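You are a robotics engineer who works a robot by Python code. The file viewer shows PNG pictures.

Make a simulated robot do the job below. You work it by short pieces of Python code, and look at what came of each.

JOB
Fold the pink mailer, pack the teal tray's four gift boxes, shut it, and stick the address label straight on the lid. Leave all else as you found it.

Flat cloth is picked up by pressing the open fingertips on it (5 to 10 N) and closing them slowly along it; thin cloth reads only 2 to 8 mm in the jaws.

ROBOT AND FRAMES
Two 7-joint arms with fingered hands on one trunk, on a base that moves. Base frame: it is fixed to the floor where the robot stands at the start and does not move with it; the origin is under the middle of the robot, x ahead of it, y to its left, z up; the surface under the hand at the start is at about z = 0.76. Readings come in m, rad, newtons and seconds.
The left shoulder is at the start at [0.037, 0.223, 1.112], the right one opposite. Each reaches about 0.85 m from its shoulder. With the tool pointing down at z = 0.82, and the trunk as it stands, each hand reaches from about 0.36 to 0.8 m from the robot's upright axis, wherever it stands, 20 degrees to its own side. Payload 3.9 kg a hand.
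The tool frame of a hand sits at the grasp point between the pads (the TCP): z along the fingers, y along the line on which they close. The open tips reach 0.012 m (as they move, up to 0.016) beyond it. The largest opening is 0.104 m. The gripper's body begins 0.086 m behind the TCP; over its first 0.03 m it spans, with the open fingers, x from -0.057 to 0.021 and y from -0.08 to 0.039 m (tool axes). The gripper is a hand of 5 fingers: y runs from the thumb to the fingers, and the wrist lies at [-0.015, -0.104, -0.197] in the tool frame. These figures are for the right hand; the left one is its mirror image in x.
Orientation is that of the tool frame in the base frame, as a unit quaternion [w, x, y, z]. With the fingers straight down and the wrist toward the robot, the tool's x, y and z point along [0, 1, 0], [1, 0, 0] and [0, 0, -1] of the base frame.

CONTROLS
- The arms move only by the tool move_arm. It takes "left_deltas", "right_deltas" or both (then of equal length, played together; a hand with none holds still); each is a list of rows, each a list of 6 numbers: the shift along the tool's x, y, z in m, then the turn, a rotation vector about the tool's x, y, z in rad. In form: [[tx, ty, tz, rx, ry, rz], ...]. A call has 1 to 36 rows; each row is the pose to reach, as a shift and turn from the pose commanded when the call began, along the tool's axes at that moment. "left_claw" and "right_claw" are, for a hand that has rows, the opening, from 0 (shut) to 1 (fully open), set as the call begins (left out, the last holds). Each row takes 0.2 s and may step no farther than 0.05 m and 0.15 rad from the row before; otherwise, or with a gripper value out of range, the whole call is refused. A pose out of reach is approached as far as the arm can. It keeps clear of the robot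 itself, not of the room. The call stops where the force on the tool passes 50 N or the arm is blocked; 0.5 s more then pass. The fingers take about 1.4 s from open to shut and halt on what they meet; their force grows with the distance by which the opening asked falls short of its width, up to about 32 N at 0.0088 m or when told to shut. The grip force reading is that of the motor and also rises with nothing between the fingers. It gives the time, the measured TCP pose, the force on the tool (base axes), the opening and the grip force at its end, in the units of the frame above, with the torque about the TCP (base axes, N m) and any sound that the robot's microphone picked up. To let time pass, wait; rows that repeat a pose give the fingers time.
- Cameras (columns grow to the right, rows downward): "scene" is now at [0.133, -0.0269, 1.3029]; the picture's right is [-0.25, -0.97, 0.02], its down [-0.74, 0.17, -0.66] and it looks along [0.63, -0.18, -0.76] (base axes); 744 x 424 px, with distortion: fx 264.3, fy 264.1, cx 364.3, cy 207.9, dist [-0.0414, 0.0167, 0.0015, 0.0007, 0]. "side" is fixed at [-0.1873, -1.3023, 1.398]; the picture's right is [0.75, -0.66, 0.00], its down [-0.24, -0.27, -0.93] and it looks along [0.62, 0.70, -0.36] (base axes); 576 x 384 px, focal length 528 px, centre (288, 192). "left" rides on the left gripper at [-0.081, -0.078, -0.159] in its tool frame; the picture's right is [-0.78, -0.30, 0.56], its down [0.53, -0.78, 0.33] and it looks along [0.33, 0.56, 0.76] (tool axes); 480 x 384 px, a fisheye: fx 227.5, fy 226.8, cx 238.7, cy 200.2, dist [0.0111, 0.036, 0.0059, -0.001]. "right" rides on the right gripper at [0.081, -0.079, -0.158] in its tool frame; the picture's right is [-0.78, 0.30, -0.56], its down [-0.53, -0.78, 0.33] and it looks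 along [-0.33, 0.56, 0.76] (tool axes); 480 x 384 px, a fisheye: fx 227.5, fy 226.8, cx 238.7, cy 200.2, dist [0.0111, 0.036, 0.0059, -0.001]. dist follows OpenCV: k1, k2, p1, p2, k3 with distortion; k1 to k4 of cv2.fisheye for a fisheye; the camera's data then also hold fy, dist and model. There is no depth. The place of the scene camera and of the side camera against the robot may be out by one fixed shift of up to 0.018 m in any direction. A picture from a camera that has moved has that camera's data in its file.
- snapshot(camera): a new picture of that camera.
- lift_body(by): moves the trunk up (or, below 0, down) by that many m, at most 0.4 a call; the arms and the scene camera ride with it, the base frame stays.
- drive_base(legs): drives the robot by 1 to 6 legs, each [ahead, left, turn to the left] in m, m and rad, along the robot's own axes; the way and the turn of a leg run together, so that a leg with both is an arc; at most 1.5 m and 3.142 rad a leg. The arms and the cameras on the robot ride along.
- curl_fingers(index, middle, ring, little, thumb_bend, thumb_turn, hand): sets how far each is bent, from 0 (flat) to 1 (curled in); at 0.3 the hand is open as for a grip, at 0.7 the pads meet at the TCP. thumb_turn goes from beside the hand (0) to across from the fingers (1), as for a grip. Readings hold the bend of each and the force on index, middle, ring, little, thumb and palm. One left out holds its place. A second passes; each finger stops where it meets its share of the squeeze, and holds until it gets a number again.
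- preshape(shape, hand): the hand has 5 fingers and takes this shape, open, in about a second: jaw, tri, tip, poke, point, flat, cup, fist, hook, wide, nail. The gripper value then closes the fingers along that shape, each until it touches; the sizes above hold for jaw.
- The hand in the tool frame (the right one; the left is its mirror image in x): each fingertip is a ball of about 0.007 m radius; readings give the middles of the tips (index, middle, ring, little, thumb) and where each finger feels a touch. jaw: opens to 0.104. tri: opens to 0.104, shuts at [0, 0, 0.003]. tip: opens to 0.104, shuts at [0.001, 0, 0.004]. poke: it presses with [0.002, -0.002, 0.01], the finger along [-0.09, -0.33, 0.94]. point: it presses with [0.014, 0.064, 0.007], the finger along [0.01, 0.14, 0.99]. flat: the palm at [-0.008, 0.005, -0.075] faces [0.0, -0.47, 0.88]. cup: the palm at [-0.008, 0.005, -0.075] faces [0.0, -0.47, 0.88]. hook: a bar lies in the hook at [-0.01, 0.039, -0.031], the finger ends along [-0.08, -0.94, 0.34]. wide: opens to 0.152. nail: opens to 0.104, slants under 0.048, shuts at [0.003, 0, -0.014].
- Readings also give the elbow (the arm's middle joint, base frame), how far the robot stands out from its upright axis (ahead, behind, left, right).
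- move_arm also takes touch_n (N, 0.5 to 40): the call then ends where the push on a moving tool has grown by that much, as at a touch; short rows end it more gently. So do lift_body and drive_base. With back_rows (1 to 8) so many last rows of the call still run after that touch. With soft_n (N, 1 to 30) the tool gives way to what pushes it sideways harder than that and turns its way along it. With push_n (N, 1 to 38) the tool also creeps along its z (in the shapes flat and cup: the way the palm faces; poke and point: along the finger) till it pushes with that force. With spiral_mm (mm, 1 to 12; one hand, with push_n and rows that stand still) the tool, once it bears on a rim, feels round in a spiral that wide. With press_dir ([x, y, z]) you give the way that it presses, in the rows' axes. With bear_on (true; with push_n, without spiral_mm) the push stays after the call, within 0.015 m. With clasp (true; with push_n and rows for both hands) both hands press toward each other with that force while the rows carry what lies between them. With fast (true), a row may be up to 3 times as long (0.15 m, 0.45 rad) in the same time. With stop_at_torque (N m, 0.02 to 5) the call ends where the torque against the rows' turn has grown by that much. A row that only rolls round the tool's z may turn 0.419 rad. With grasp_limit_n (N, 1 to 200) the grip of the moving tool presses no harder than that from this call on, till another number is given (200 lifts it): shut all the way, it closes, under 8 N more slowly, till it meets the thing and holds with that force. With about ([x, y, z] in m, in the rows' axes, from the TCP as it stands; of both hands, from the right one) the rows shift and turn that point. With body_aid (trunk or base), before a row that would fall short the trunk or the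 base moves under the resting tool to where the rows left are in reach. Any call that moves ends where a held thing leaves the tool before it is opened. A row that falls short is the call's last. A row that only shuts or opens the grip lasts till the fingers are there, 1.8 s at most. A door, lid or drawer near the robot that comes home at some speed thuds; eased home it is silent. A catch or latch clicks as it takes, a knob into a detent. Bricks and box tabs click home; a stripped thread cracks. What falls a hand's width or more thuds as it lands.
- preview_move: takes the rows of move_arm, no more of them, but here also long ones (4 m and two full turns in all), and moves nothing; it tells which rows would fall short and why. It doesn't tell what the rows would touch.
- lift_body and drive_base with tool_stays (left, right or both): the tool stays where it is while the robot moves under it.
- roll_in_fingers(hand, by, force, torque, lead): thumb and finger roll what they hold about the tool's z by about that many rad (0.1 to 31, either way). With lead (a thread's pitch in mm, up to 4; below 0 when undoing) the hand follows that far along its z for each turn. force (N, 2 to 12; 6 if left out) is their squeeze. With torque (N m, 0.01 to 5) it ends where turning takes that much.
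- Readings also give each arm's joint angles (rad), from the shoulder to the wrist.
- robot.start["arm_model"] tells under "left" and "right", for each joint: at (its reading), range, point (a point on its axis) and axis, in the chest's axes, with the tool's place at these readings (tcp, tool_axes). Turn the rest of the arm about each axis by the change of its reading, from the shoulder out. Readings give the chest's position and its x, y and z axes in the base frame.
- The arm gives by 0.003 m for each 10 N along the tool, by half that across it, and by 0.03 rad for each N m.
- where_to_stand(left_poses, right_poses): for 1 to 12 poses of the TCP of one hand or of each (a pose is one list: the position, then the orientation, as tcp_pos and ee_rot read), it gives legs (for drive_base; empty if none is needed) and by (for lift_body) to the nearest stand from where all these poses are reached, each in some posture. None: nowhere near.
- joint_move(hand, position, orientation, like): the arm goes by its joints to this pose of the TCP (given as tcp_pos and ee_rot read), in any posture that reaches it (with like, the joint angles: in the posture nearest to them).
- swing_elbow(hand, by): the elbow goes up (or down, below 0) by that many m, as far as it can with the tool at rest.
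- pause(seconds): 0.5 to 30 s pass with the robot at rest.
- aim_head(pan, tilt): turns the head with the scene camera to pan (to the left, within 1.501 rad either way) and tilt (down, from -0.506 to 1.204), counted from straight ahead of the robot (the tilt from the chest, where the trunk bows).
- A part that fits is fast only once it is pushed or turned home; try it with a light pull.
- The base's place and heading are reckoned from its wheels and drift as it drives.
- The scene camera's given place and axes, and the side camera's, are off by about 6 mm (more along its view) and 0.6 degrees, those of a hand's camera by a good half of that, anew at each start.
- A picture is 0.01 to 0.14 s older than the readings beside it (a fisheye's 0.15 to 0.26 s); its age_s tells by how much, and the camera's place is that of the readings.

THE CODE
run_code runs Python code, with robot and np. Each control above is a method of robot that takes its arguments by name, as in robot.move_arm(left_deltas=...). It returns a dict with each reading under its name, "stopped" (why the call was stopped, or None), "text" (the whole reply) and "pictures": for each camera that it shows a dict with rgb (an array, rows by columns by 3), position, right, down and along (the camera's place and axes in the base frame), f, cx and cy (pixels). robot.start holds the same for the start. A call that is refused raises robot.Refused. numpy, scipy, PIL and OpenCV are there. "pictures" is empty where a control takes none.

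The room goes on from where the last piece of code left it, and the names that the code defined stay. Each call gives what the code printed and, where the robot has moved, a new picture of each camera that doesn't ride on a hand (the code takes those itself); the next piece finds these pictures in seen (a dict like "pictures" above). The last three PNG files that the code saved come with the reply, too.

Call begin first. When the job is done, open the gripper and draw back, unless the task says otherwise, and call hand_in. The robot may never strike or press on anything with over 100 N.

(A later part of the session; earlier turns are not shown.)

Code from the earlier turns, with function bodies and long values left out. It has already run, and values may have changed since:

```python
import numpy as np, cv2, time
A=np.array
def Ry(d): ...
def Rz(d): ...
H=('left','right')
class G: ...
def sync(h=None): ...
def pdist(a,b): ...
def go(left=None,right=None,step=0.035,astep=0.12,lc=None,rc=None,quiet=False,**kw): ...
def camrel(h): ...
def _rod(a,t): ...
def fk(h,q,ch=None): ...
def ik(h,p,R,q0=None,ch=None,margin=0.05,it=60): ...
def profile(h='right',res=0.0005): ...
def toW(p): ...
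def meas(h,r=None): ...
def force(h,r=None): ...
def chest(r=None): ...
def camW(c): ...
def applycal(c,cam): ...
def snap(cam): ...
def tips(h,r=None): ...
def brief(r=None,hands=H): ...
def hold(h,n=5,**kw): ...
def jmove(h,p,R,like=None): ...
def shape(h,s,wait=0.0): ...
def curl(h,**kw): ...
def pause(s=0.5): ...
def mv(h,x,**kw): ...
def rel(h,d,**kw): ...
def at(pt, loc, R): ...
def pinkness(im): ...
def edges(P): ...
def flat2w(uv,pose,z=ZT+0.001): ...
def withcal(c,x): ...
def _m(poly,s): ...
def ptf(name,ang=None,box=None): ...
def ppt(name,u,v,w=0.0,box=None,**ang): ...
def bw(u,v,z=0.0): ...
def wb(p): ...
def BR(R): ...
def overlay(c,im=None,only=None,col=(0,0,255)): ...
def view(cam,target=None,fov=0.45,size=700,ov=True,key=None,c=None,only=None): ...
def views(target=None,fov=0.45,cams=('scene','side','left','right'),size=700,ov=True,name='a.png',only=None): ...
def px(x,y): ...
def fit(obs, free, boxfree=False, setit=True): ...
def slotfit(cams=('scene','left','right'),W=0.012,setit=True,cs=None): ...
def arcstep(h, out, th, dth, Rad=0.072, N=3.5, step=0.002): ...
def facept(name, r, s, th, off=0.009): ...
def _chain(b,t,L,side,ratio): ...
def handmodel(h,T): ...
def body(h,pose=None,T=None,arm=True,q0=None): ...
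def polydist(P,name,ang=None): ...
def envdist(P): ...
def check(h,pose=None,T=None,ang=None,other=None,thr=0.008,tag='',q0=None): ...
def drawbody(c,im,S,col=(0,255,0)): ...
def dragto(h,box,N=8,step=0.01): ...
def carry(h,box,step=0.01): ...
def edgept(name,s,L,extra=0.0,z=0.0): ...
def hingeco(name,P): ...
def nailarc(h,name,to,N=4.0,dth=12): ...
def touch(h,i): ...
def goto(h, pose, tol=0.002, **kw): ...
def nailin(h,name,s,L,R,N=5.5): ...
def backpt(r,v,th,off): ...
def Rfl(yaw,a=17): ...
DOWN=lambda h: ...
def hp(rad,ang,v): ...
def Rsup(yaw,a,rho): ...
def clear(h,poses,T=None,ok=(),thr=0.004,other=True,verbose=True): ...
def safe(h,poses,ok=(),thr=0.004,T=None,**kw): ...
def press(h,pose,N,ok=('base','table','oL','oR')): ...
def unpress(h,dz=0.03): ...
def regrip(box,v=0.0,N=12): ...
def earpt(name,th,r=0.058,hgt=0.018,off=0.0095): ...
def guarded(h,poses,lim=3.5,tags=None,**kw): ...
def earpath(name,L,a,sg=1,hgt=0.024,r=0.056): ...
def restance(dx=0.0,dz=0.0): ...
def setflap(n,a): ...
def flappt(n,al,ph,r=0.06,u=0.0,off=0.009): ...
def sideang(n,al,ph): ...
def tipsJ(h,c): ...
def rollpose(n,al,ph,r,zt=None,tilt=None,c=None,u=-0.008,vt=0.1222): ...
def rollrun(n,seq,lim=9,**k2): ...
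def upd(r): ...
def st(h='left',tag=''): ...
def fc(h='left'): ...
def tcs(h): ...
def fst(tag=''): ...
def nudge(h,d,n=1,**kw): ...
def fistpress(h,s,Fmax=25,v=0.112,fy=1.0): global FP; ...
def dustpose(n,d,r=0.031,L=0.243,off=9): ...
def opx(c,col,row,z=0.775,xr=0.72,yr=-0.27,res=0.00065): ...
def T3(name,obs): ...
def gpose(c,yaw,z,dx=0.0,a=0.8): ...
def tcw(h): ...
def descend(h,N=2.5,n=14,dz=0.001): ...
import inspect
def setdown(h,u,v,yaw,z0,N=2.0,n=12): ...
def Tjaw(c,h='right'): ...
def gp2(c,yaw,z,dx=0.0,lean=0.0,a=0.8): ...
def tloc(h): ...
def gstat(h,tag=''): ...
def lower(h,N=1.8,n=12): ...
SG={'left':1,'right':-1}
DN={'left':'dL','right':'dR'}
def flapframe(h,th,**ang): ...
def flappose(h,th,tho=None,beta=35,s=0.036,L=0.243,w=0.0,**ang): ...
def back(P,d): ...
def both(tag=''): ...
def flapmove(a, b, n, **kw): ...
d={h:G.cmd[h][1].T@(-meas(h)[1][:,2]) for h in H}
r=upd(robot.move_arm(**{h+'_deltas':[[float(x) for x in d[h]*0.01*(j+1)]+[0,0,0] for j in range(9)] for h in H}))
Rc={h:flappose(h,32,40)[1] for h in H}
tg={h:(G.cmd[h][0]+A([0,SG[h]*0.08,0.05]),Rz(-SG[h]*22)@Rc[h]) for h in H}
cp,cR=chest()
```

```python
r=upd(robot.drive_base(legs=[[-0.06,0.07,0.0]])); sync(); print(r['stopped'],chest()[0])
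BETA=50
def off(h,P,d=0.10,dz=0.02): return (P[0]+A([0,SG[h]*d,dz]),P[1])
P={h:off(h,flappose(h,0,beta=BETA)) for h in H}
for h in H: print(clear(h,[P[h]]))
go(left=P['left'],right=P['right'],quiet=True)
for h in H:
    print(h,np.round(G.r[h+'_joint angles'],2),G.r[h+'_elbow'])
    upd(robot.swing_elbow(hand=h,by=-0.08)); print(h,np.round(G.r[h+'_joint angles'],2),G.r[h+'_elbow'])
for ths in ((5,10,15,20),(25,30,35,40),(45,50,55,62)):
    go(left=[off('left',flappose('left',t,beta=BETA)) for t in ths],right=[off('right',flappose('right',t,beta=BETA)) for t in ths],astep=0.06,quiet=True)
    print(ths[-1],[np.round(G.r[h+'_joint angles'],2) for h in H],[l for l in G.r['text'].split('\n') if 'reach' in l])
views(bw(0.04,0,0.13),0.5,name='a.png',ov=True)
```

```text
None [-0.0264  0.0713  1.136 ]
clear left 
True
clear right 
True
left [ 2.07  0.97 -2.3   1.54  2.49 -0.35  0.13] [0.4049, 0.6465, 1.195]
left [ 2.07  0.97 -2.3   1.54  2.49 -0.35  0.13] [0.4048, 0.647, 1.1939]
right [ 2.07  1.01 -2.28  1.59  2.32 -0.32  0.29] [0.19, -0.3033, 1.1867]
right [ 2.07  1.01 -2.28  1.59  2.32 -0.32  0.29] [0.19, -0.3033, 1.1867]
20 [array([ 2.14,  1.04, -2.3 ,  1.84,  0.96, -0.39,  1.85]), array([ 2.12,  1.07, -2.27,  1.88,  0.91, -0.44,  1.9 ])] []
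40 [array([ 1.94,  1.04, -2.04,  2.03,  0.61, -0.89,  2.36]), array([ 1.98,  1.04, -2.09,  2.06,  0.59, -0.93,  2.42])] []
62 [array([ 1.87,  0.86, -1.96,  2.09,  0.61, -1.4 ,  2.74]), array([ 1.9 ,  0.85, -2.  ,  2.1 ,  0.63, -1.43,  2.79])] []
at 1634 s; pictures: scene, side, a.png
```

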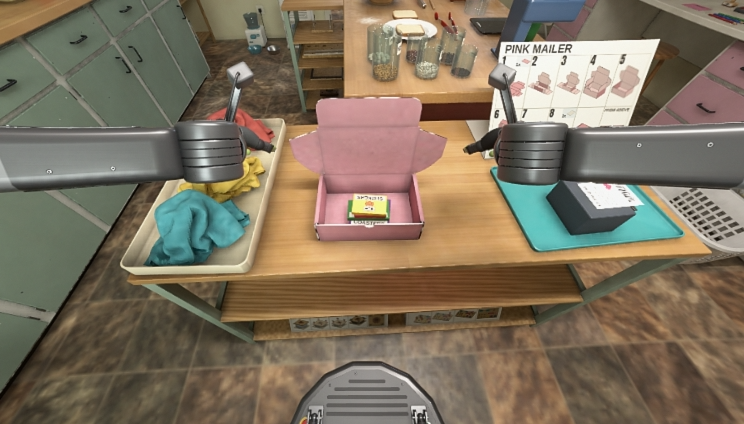

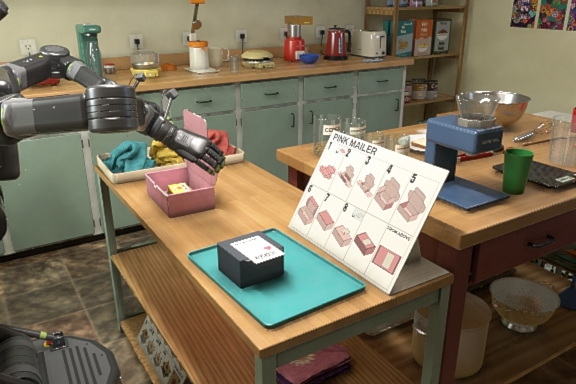

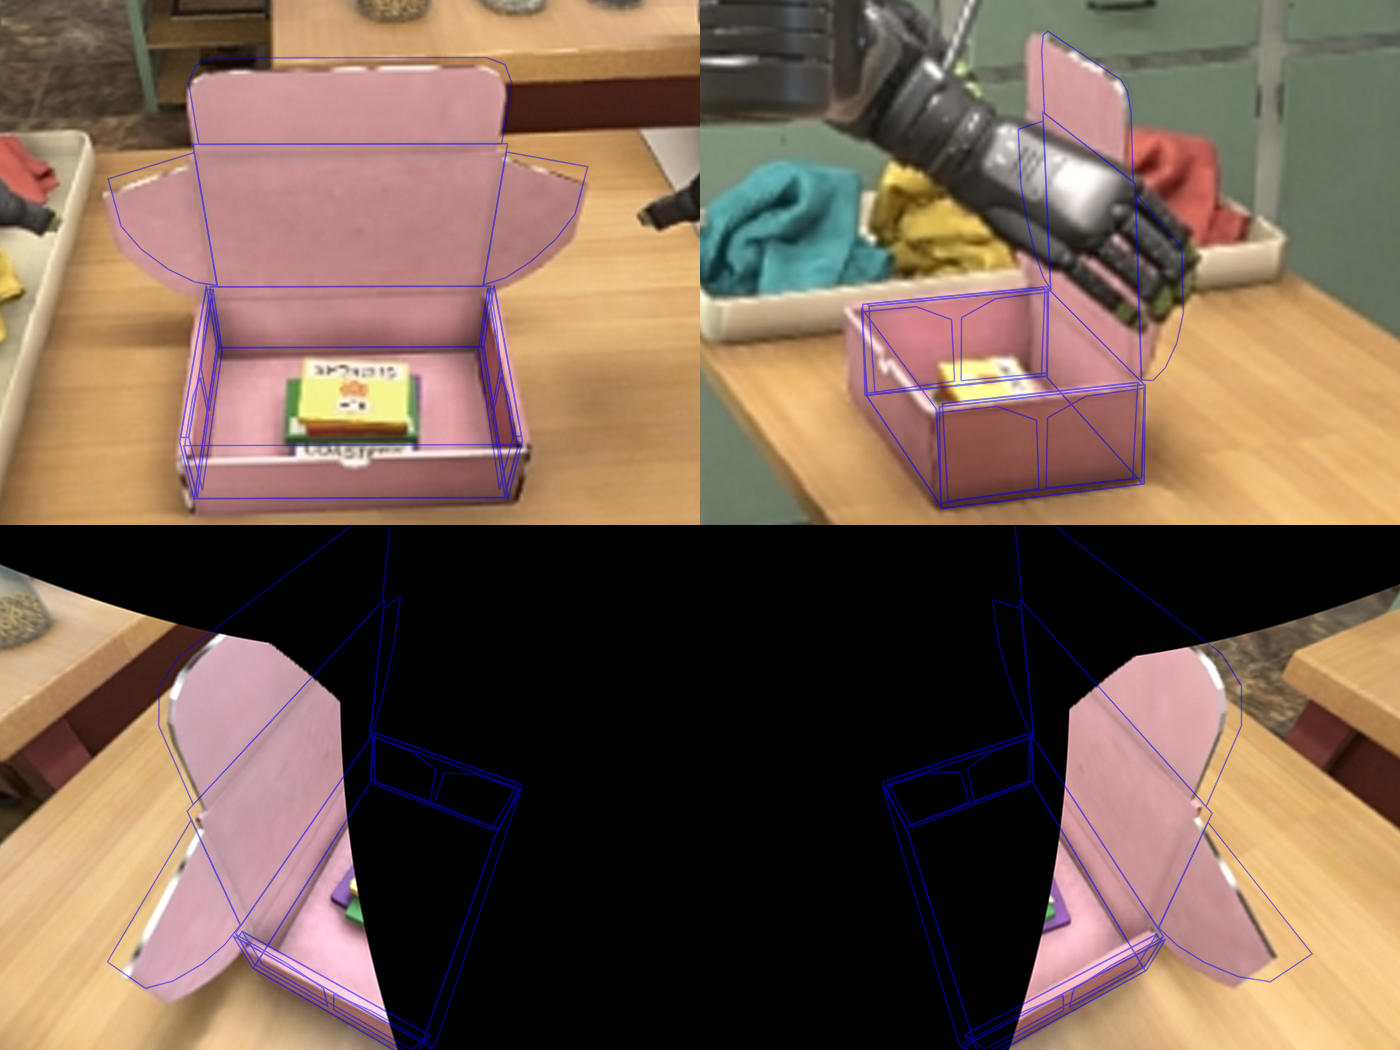

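```python
for h in H:
    r=upd(robot.swing_elbow(hand=h,by=-0.12)); print(h,np.round(G.r[h+'_joint angles'],2),G.r[h+'_elbow'],r['stopped'])
ths=(50,40,30,20,12)
go(left=[off('left',flappose('left',t,beta=BETA),0.09,0.05) for t in ths],right=[off('right',flappose('right',t,beta=BETA),0.09,0.05) for t in ths],astep=0.08,quiet=True)
print([np.round(G.r[h+'_joint angles'],2) for h in H])
views(bw(0.04,0,0.15),0.42,name='a.png',ov=False,size=800)
```

```text
left [ 1.26  0.87 -1.23  2.09  0.42 -1.6   2.38] [0.4251, 0.6212, 1.0459] None
right [ 1.25  0.87 -1.22  2.1   0.41 -1.65  2.4 ] [0.2278, -0.281, 1.0433] None
[array([ 1.36,  1.09, -1.19,  1.75,  1.3 , -0.77,  1.11]), array([ 1.35,  1.11, -1.18,  1.8 ,  1.24, -0.77,  1.19])]
at 1641 s; pictures: scene, side, a.png
```

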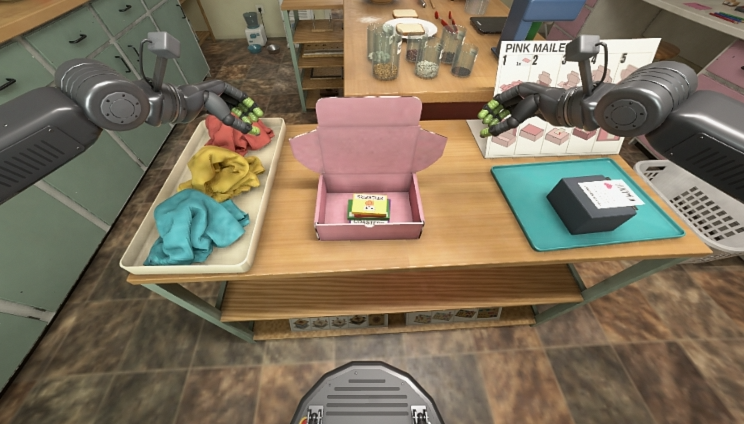

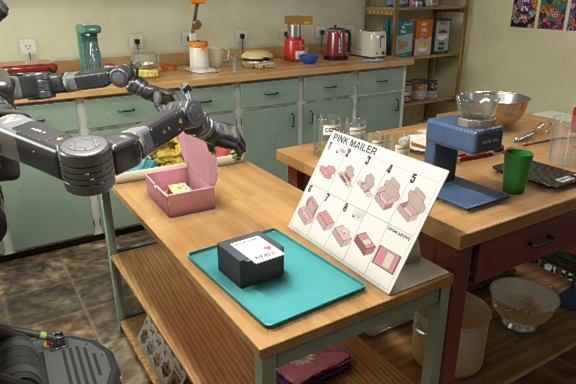

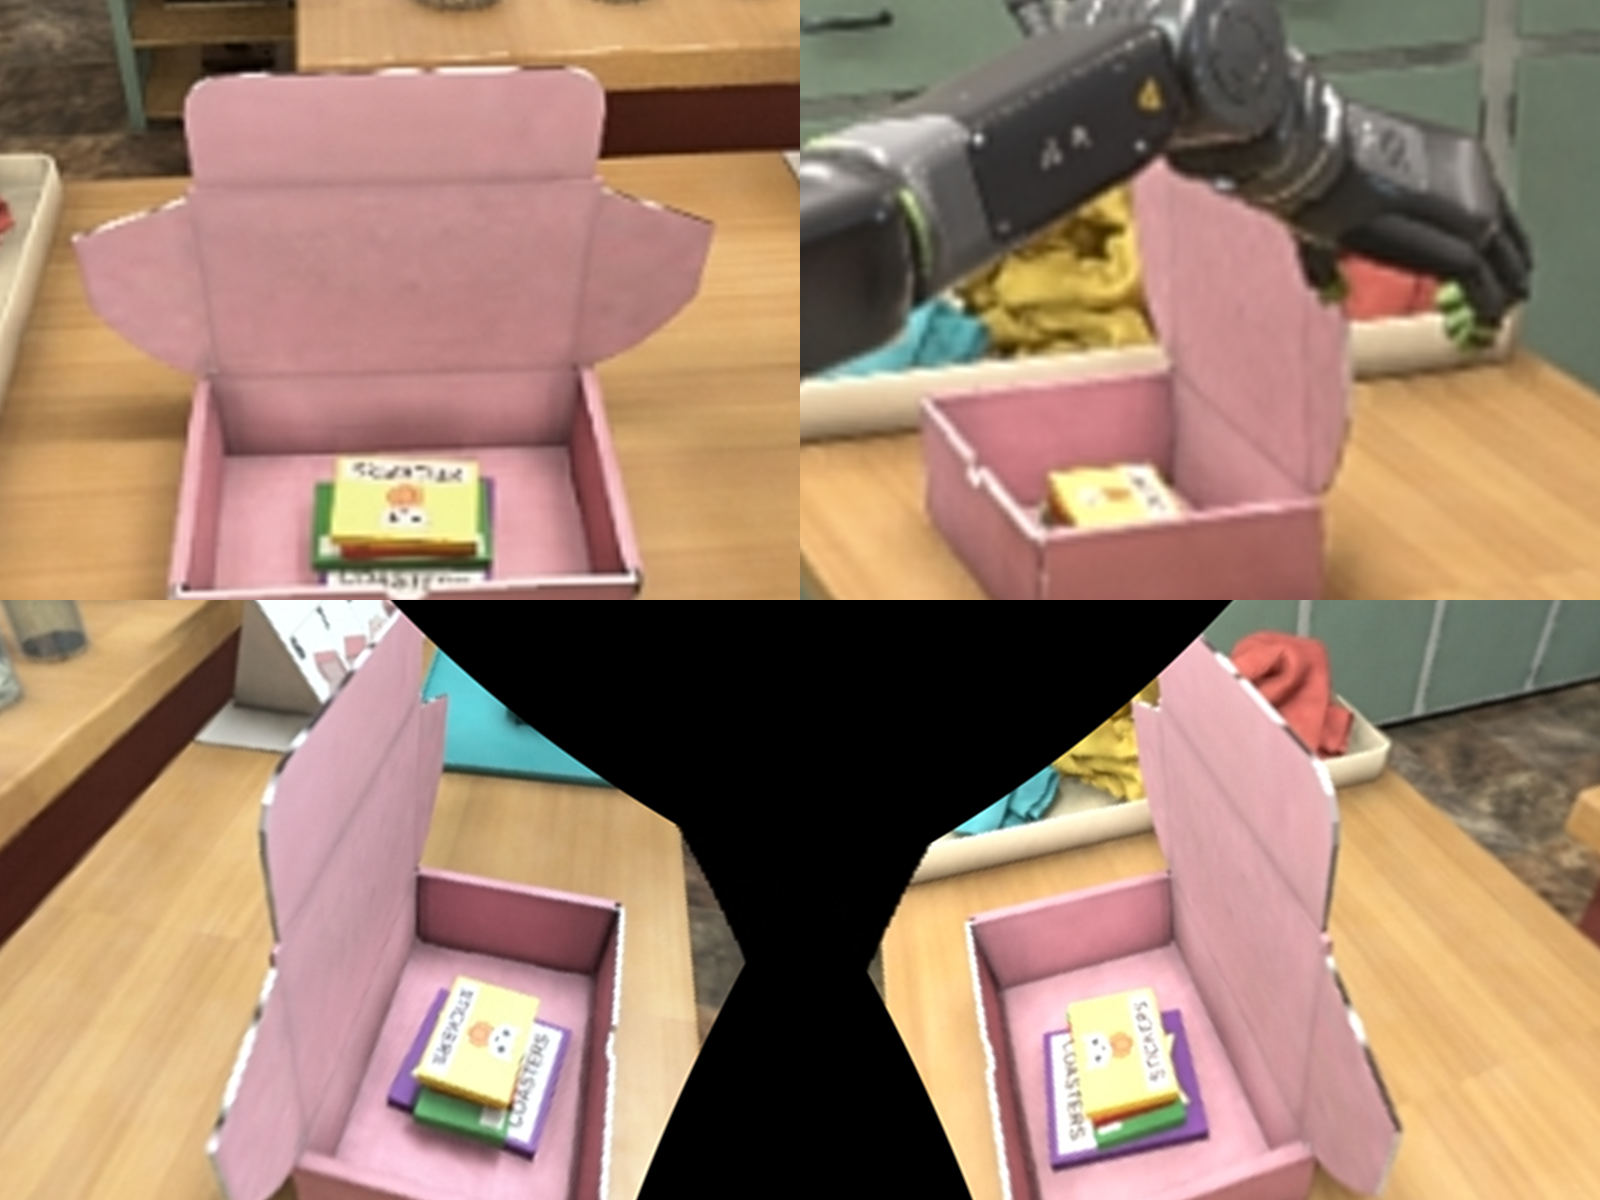

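```python
obs=[('lid',0.285,0.105,189,196),('lid',0.285,-0.105,600,183),('lid',0.1435,0.105,215,373),('lid',0.1435,-0.105,579,366),('dL',0.257,0.167,75,238),('dR',0.257,-0.167,713,225),('F',-0.1424,0.111,180,592),('F',-0.1424,-0.111,632,580),
('lid',0.285,0.105,274,950),('lid',0.285,-0.105,421,697),('dL',0.257,0.167,210,1148),('dR',0.257,-0.167,445,700),('lid',0.1435,-0.105,420,872),('F',-0.1424,-0.111,619,908),
('lid',0.285,-0.105,1326,940),('lid',0.285,0.105,1160,704),('dR',0.257,-0.167,1401,1130),('dL',0.257,0.167,1134,704),('lid',0.1435,0.105,1169,874),('F',-0.1424,0.111,971,924)]
fit(obs,['lid','dL','dR'],boxfree=True)
pre={h:back(flappose(h,G.ang[DN[h]],beta=BETA),0.06) for h in H}
for h in H: print(clear(h,[pre[h]]))
```

```text
fit {'lid': np.float64(3.4), 'dL': np.float64(-0.7), 'dR': np.float64(1.6)} [0.4944 0.0694 0.0146] res [ -5.8  -7.6   6.7  -3.9   1.5   5.5  -4.4   3.   -6.3  -4.8   6.4  -3.6  -2.1   7.5   0.8   5.    9.6   9.   -0.3  -3.5   5.7   9.5  -2.8  -8.7 -11.4   5.7
   0.1   1.1   2.8   5.7   7.6 -10.7   0.3   9.9  12.2 -11.4  12.8   3.5   1.1  -7.2]
clear left 
True
clear right 
True
at 1641 s; pictures: none, as the robot has not moved
```

```python
go(left=pre['left'],right=pre['right'],step=0.015,quiet=True)
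P0={h:flappose(h,G.ang[DN[h]],beta=BETA) for h in H}
go(left=P0['left'],right=P0['right'],step=0.01,quiet=True); both('in')
print([np.round(G.r[h+'_joint angles'],2) for h in H])
views(bw(0.05,0,0.15),0.5,name='a.png',ov=True)
```

```text
in l ff=[0.0, 0.0, 0.0, 0.0, 0.0, 0.0] F=[ 0.3 -0.4  0.5] w=0.0348 | r ff=[0.1, 0.0, 0.0, 0.0, 0.0, 0.1] F=[-0.7  0.7 -0.2] w=0.0366
[array([ 1.29,  0.92, -1.25,  1.73,  1.26, -0.7 ,  1.04]), array([ 1.27,  0.92, -1.22,  1.73,  1.24, -0.7 ,  1.05])]
at 1643 s; pictures: scene, side, a.png
```

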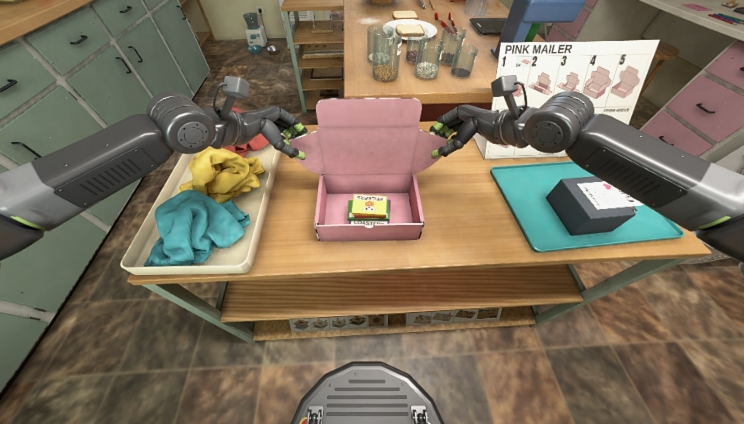

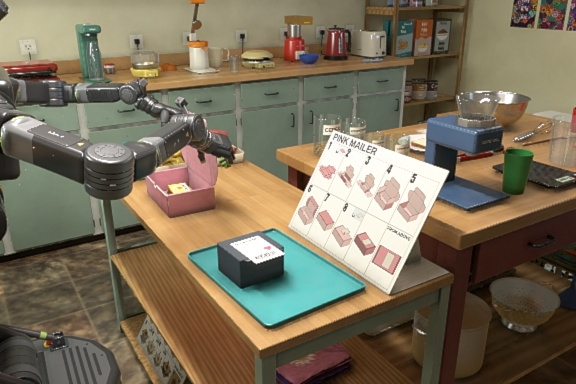

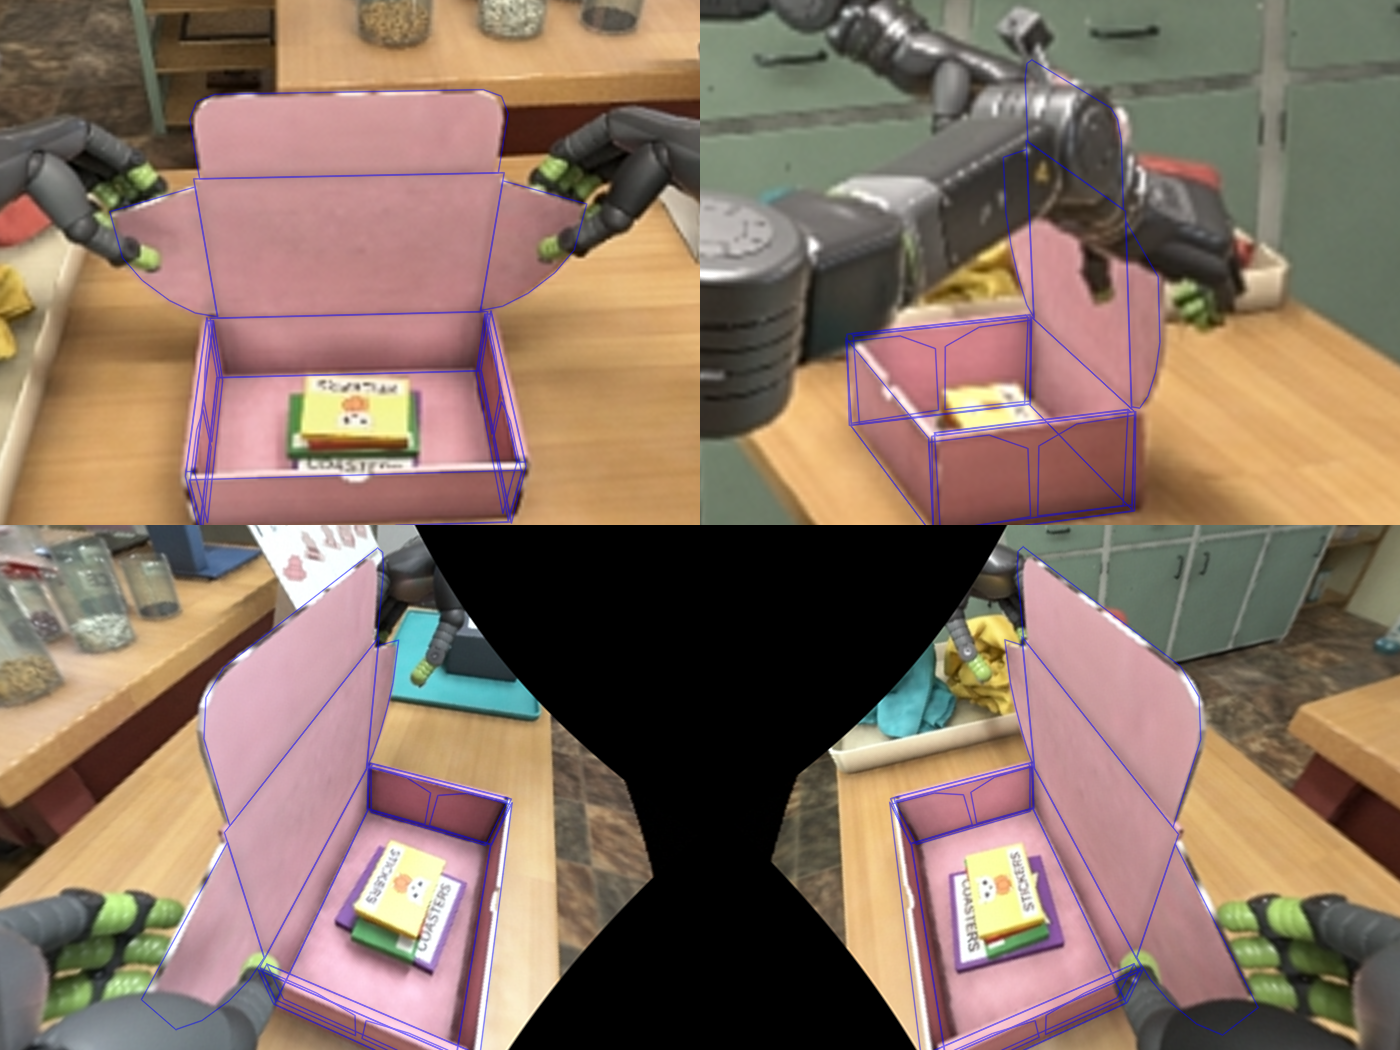

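```python
r=upd(robot.move_arm(left_deltas=[[0]*6]*7,right_deltas=[[0]*6]*7,left_claw=0.0,right_claw=0.0,grasp_limit_n=14)); both('shut')
cur={h:(G.ang[DN[h]],)*2 for h in H}
for tgt,n in (((10,13),6),((24,27),6),((38,39),6),((52,50),6)):
    b={h:tgt for h in H}; flapmove(cur,b,n,beta=BETA); cur=b; both(str(tgt))
    if max(np.linalg.norm(force(h)) for h in H)>10 or 'reach' in G.r['text']: print('halt'); break
print([np.round(G.r[h+'_joint angles'],2) for h in H])
G.ang['dL']=G.ang['dR']=cur['left'][0]
views(bw(0.04,0,0.13),0.45,name='a.png',ov=True)
```

```text
shut l ff=[5.8, 3.6, 1.7, 0.0, 10.9, 0.0] F=[ 0.3  0.3 -0.5] w=0.0016 | r ff=[7.8, 2.0, 2.4, 0.0, 11.8, 0.1] F=[ 0.7 -0.4  0.4] w=0.0002
(10, 13) l ff=[4.9, 3.7, 2.9, 0.1, 11.3, 0.0] F=[-1.4  0.2 -0.3] w=0.0013 | r ff=[7.0, 2.0, 3.3, 0.0, 12.0, 0.0] F=[-0.8 -0.6 -0.2] w=0.0002
(24, 27) l ff=[3.8, 4.4, 3.8, 0.0, 12.0, 0.0] F=[ 0.4 -0.1  1. ] w=0.0023 | r ff=[6.6, 2.0, 4.4, 0.0, 12.5, 0.1] F=[1.2 0.3 1.5] w=0.0002
(38, 39) l ff=[3.8, 4.8, 3.7, 0.0, 11.9, 0.0] F=[-0.3  1.5  2.2] w=0.0023 | r ff=[7.2, 2.2, 4.2, 0.0, 12.5, 0.0] F=[ 0.8 -2.1  3. ] w=0.0002
(52, 50) l ff=[3.7, 4.5, 3.2, 0.0, 11.0, 0.0] F=[-0.7  2.2  0.1] w=0.0026 | r ff=[7.9, 2.4, 4.0, 0.0, 12.1, 0.0] F=[ 1.  -1.7  2.6] w=0.0002
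[array([ 1.17,  0.68, -1.2 ,  2.09,  0.31, -1.63,  2.3 ]), array([ 1.15,  0.69, -1.17,  2.08,  0.32, -1.59,  2.25])]
at 1653 s; pictures: scene, side, a.png
```

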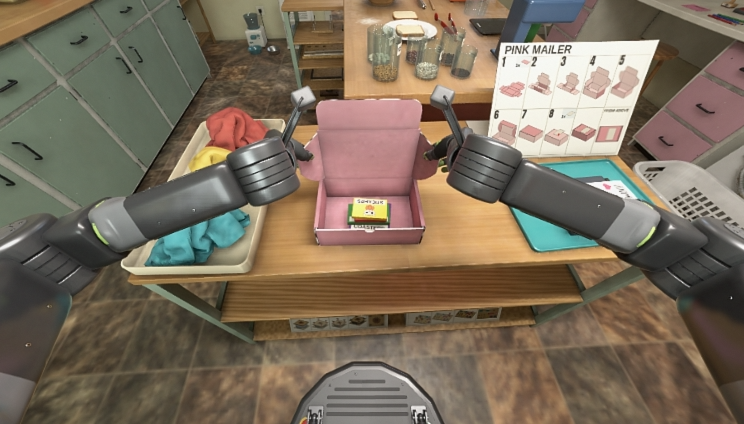

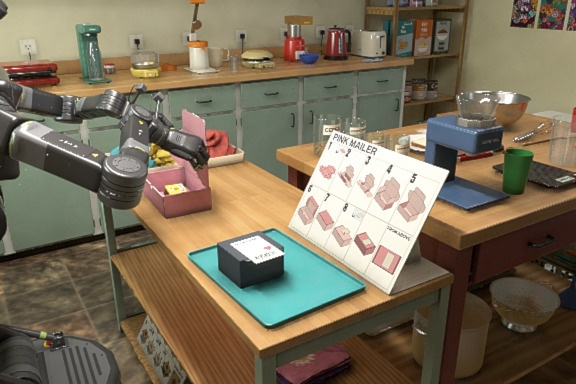

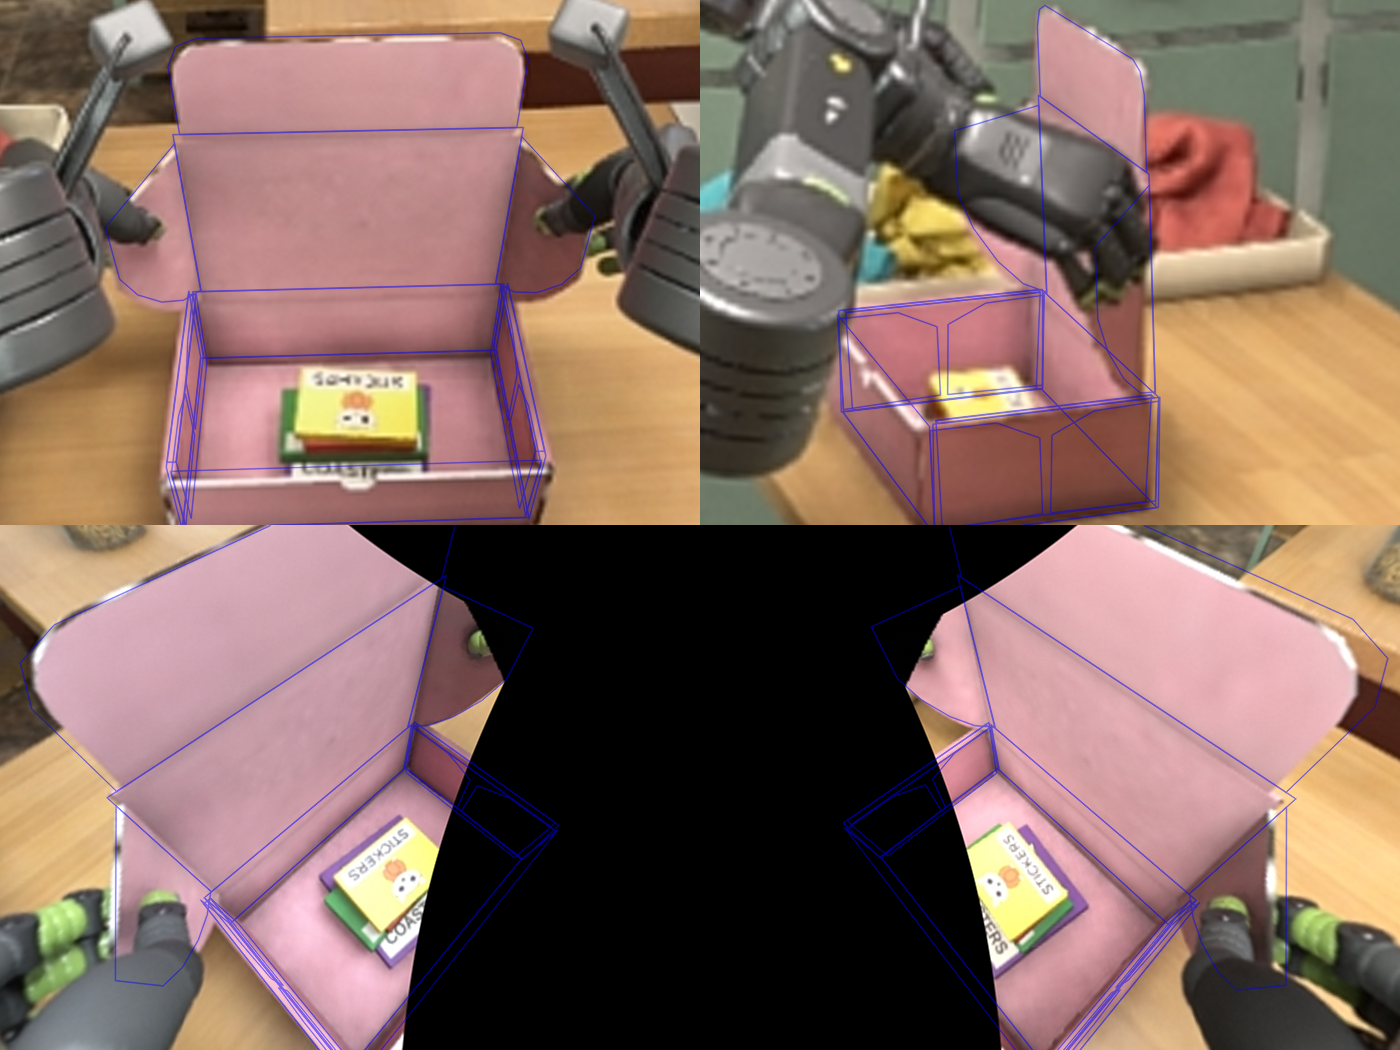

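```python
r=upd(robot.move_arm(left_deltas=[[0]*6]*2,right_deltas=[[0]*6]*2,grasp_limit_n=9)); both('light')
for tgt,n in (((66,59),6),((80,64),6),((92,65),5)):
    b={h:tgt for h in H}; flapmove(cur,b,n,beta=BETA); cur=b; both(str(tgt))
    if max(np.linalg.norm(force(h)) for h in H)>10 or 'reach' in G.r['text']: print('halt'); break
print([np.round(G.r[h+'_joint angles'],2) for h in H]); print([tcs(h) for h in H])
G.ang['dL']=G.ang['dR']=cur['left'][0]
views(bw(0.04,0,0.13),0.45,name='a.png',ov=True)
```

```text
light l ff=[2.0, 3.1, 2.7, 0.0, 7.2, 0.0] F=[-0.7  1.3  0.2] w=0.0018 | r ff=[6.2, 1.1, 3.1, 0.0, 8.1, 0.0] F=[-0.2 -2.6  1.1] w=0.0002
(66, 59) l ff=[2.6, 3.0, 1.8, 0.0, 5.6, 0.0] F=[-0.4  2.2  0.6] w=0.0042 | r ff=[7.3, 1.3, 2.0, 0.0, 7.3, 0.0] F=[ 0.2 -2.7  1.3] w=0.0004
(80, 64) l ff=[5.9, 2.4, 0.2, 0.0, 4.6, 0.0] F=[0.  4.1 0.2] w=0.0033 | r ff=[8.8, 1.4, 0.4, 0.0, 6.3, 0.0] F=[ 0.4 -4.8  1.5] w=0.0000
(92, 65) l ff=[9.9, 1.3, 0.1, 0.0, 5.4, 0.0] F=[-0.3  4.8  0.6] w=0.0016 | r ff=[12.3, 0.5, 0.0, 0.0, 6.5, 0.0] F=[-0.2 -5.2  2.7] w=0.0000
[array([ 1.18,  0.46, -1.23,  2.01,  0.22, -1.96,  2.48]), array([ 1.16,  0.47, -1.21,  2.01,  0.21, -1.93,  2.44])]
[[[0.0434, 0.1079, 0.174], [0.0288, 0.1062, 0.1626], None, None, [0.0321, 0.1038, 0.1717]], [[0.0435, -0.1046, 0.1722], [0.029, -0.105, 0.1612], None, None, [0.0313, -0.1018, 0.1709]]]
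at 1659 s; pictures: scene, side, a.png
```

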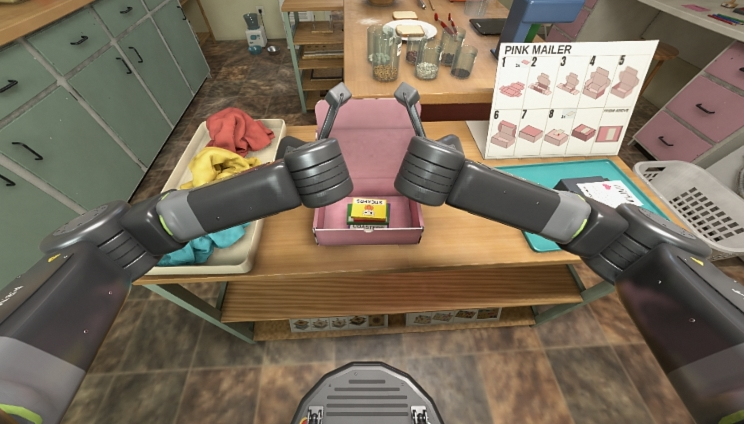

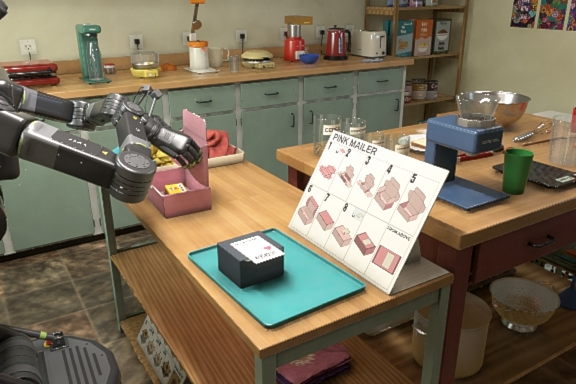

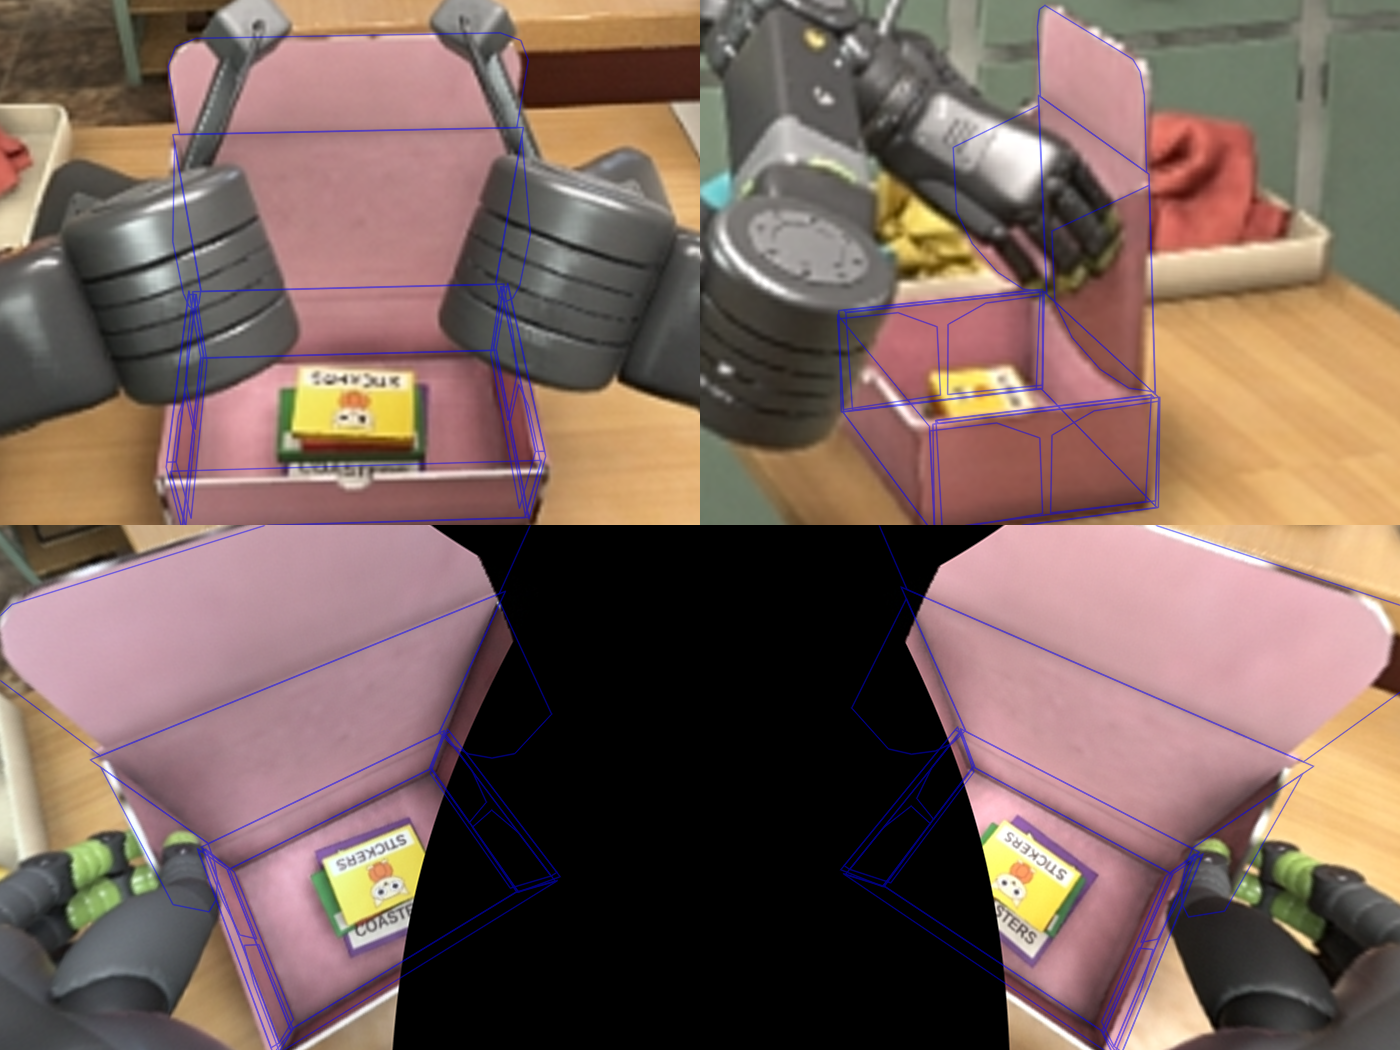

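```python
pause(2)
for tgt,n in (((75,62),5),((60,57),5)):
    b={h:tgt for h in H}; flapmove(cur,b,n,beta=BETA); cur=b; both(str(tgt))
r=upd(robot.move_arm(left_deltas=[[0]*6]*4,right_deltas=[[0]*6]*4,left_claw=0.3,right_claw=0.3)); both('open')
P={h:back(G.cmd[h],0.07) for h in H}
go(left=P['left'],right=P['right'],step=0.012,quiet=True); both('back')
P={h:(bw(-0.05,SG[h]*0.20,0.24),flappose(h,25,beta=BETA)[1]) for h in H}
go(left=P['left'],right=P['right'],step=0.02,quiet=True)
G.ang['dL']=G.ang['dR']=56
views(bw(0.03,0,0.14),0.42,name='a.png',ov=False,size=800)
```

```text
(75, 62) l ff=[5.3, 1.4, 0.7, 0.0, 6.0, 0.1] F=[-0.7  1.2  0.3] w=0.0026 | r ff=[7.0, 2.0, 0.3, 0.0, 7.6, 0.0] F=[-0.5 -1.8  2.8] w=0.0000
(60, 57) l ff=[2.5, 1.1, 2.5, 0.0, 7.2, 0.0] F=[ 0.1 -1.1  2. ] w=0.0018 | r ff=[4.6, 1.6, 1.5, 0.0, 8.0, 0.1] F=[0.1 0.2 0.2] w=0.0001
open l ff=[0.0, 0.0, 0.1, 0.1, 0.0, 0.1] F=[0.1 0.5 0.6] w=0.0313 | r ff=[0.0, 0.0, 0.0, 0.0, 0.0, 0.0] F=[0.3 0.4 0.3] w=0.0309
back l ff=[0.0, 0.0, 0.0, 0.1, 0.0, 0.0] F=[ 0.3 -0.5  0.3] w=0.0313 | r ff=[0.0, 0.1, 0.0, 0.0, 0.0, 0.0] F=[-0.2  0.1 -0.5] w=0.0309
at 1670 s; pictures: scene, side, a.png
```

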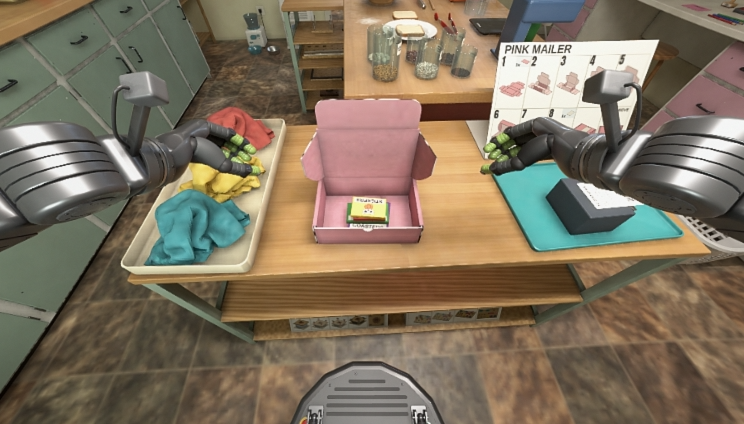

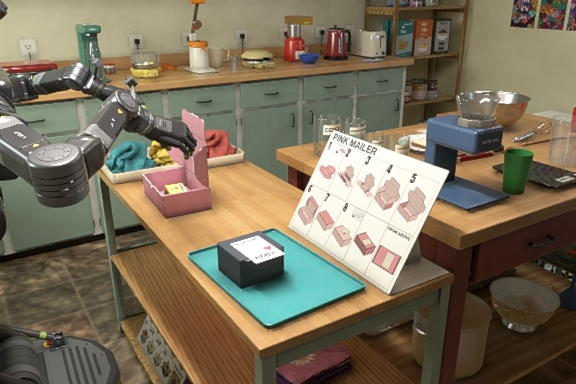

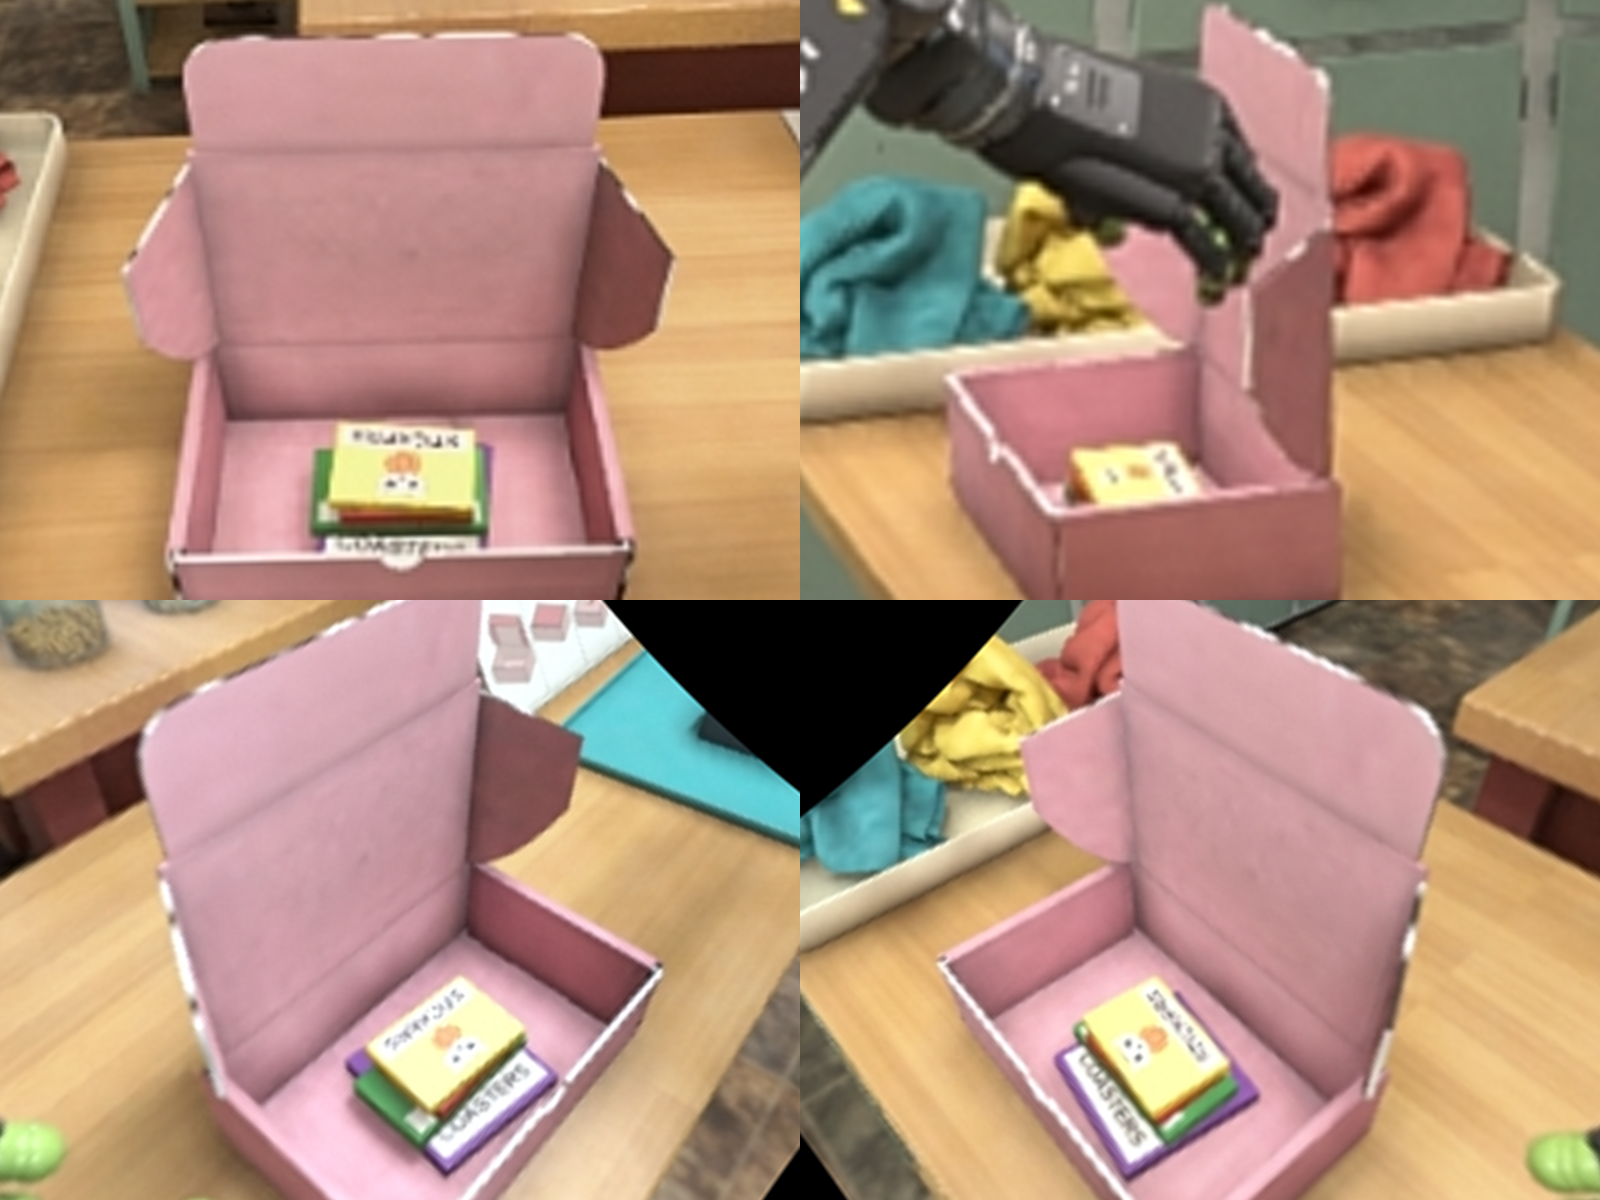

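```python
obs=[('lid',0.285,0.105,188,155),('lid',0.285,-0.105,602,148),('lid',0.1435,0.105,216,349),('lid',0.1435,-0.105,578,343),('dL',0.257,0.167,126,272),('dR',0.257,-0.167,674,257),('F',-0.1424,0.111,176,556),('F',-0.1424,-0.111,626,549),
('lid',0.285,0.105,163,866),('lid',0.285,-0.105,482,682),('dR',0.257,-0.167,584,737),('lid',0.1435,-0.105,470,862),('F',-0.1424,-0.111,657,967),
('lid',0.285,-0.105,1424,866),('lid',0.285,0.105,1122,682),('dL',0.257,0.167,1020,740),('lid',0.1435,0.105,1130,864),('F',-0.1424,0.111,946,964)]
fit(obs,['lid','dL','dR'],boxfree=True)
def tuckpose(th,tho=None,gam=15,r=0.048,v=-0.005,w=0.0,**ang):
    tho=th if tho is None else tho
    p=ppt('tuck',0.285+r,v,w,**{**ang,'tuck':th}); a=dict(G.ang); a.update(ang); a['tuck']=tho; R,t=ptf('tuck',a)
    y=-R[:,2]; z=-np.cos(np.radians(gam))*R[:,0]+np.sin(np.radians(gam))*R[:,1]
    return p,np.stack([np.cross(y,z),y,z],1)
Ttri=A([[0.008,0.007,0.004],[-0.009,0.007,0.004],[-0.025,-0.007,-0.057],[-0.036,-0.008,-0.062],[0,-0.008,0.003]])
for gam in (0,15,30):
    q=A(G.r['right_joint angles'])
    for th,tho in ((0,0),(30,38),(60,58),(102,78)):
        q=check('right',tuckpose(th,tho,gam),T=Ttri,ang={'tuck':th},other=body('left'),tag='g%d %d'%(gam,th),q0=q)
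```

```text
fit {'lid': np.float64(2.4), 'dL': np.float64(66.6), 'dR': np.float64(61.8)} [0.4874 0.0712 0.0044] res [-4.  -3.8  3.4 -3.   2.1 -7.  -5.1 -7.4  1.1  0.5  1.6  3.   2.   3.7 -0.4  1.1 -3.7  3.7  2.6 -5.1  4.5  1.1 -6.5  2.7  4.1  6.5  9.1  2.8 -4.3 -7.4 -4.7
 -1.2  8.4 -1.3 -6.7  1.5]
g0 0 right ik 0mm 0.00 [ 1.8  0.3 -1.5  1.5  1.1 -1.5  1.2]  tuck[middle3 -2,index3 -2,thumb3 -1,index2 7] other[cam-cam 133]
g0 30 right ik 0mm 0.00 [ 1.7  0.4 -1.7  2.   0.2 -1.6  1.7]  tuck[thumb3 -1,index3 -1,middle3 -1,index2 5] other[cam-thumb1 106]
g0 60 right ik 0mm 0.00 [ 1.2  0.4 -1.5  2.1 -0.6 -1.6  1.4]  tuck[index3 -2,middle3 -2,thumb3 -1,index2 8] other[cam-thumb2 104]
g0 102 right ik 0mm 0.00 [ 0.8  0.3 -1.3  1.8 -1.3 -1.3  1.6]  tuck[index3 -4,middle3 -4,thumb3 -0,thumb2 8] other[cam-thumb3 134]
g15 0 right ik 0mm 0.00 [ 1.7  0.4 -1.3  1.6  1.  -1.4  1.3]  tuck[middle3 -2,index3 -2,thumb3 -1,ring2 5] other[cam-cam 168]
g15 30 right ik 0mm 0.00 [ 1.4  0.5 -1.4  2.1  0.1 -1.4  1.6]  tuck[thumb3 -1,index3 -1,middle3 -1,ring2 5] other[cam-cam 140]
g15 60 right ik 0mm 0.00 [ 1.1  0.5 -1.4  2.1 -0.6 -1.3  1.6]  tuck[middle3 -2,index3 -2,thumb3 -1,ring2 5] other[cam-thumb2 150]
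g15 102 right ik 0mm 0.00 [ 0.8  0.5 -1.3  1.9 -1.3 -1.1  1.8]  tuck[middle3 -5,index3 -3,thumb3 -1,thumb2 8] other[cam-thumb3 173]
g30 0 right ik 0mm 0.00 [ 1.5  0.5 -1.2  1.7  1.  -1.2  1.3]  tuck[ring2 -5,ring3 -5,little2 -2,little3 -2] other[thumb3-index3 204]
g30 30 right ik 0mm 0.00 [ 1.2  0.6 -1.2  2.1  0.1 -1.   1.5]  tuck[ring2 -5,ring3 -5,little2 -3,little3 -3] other[cam-cam 183]
g30 60 right ik 0mm 0.00 [ 0.8  0.6 -1.1  2.1 -0.6 -0.8  1.6]  tuck[ring2 -4,ring3 -4,middle3 -2,little2 -2] other[index3-index3 187]
g30 102 right ik 0mm 0.00 [ 0.6  0.5 -1.   1.9 -1.5 -0.6  2.2]  tuck[middle3 -5,index3 -2,thumb3 -1,ring2 2] other[index3-index3 188]
at 1670 s; pictures: none, as the robot has not moved
```

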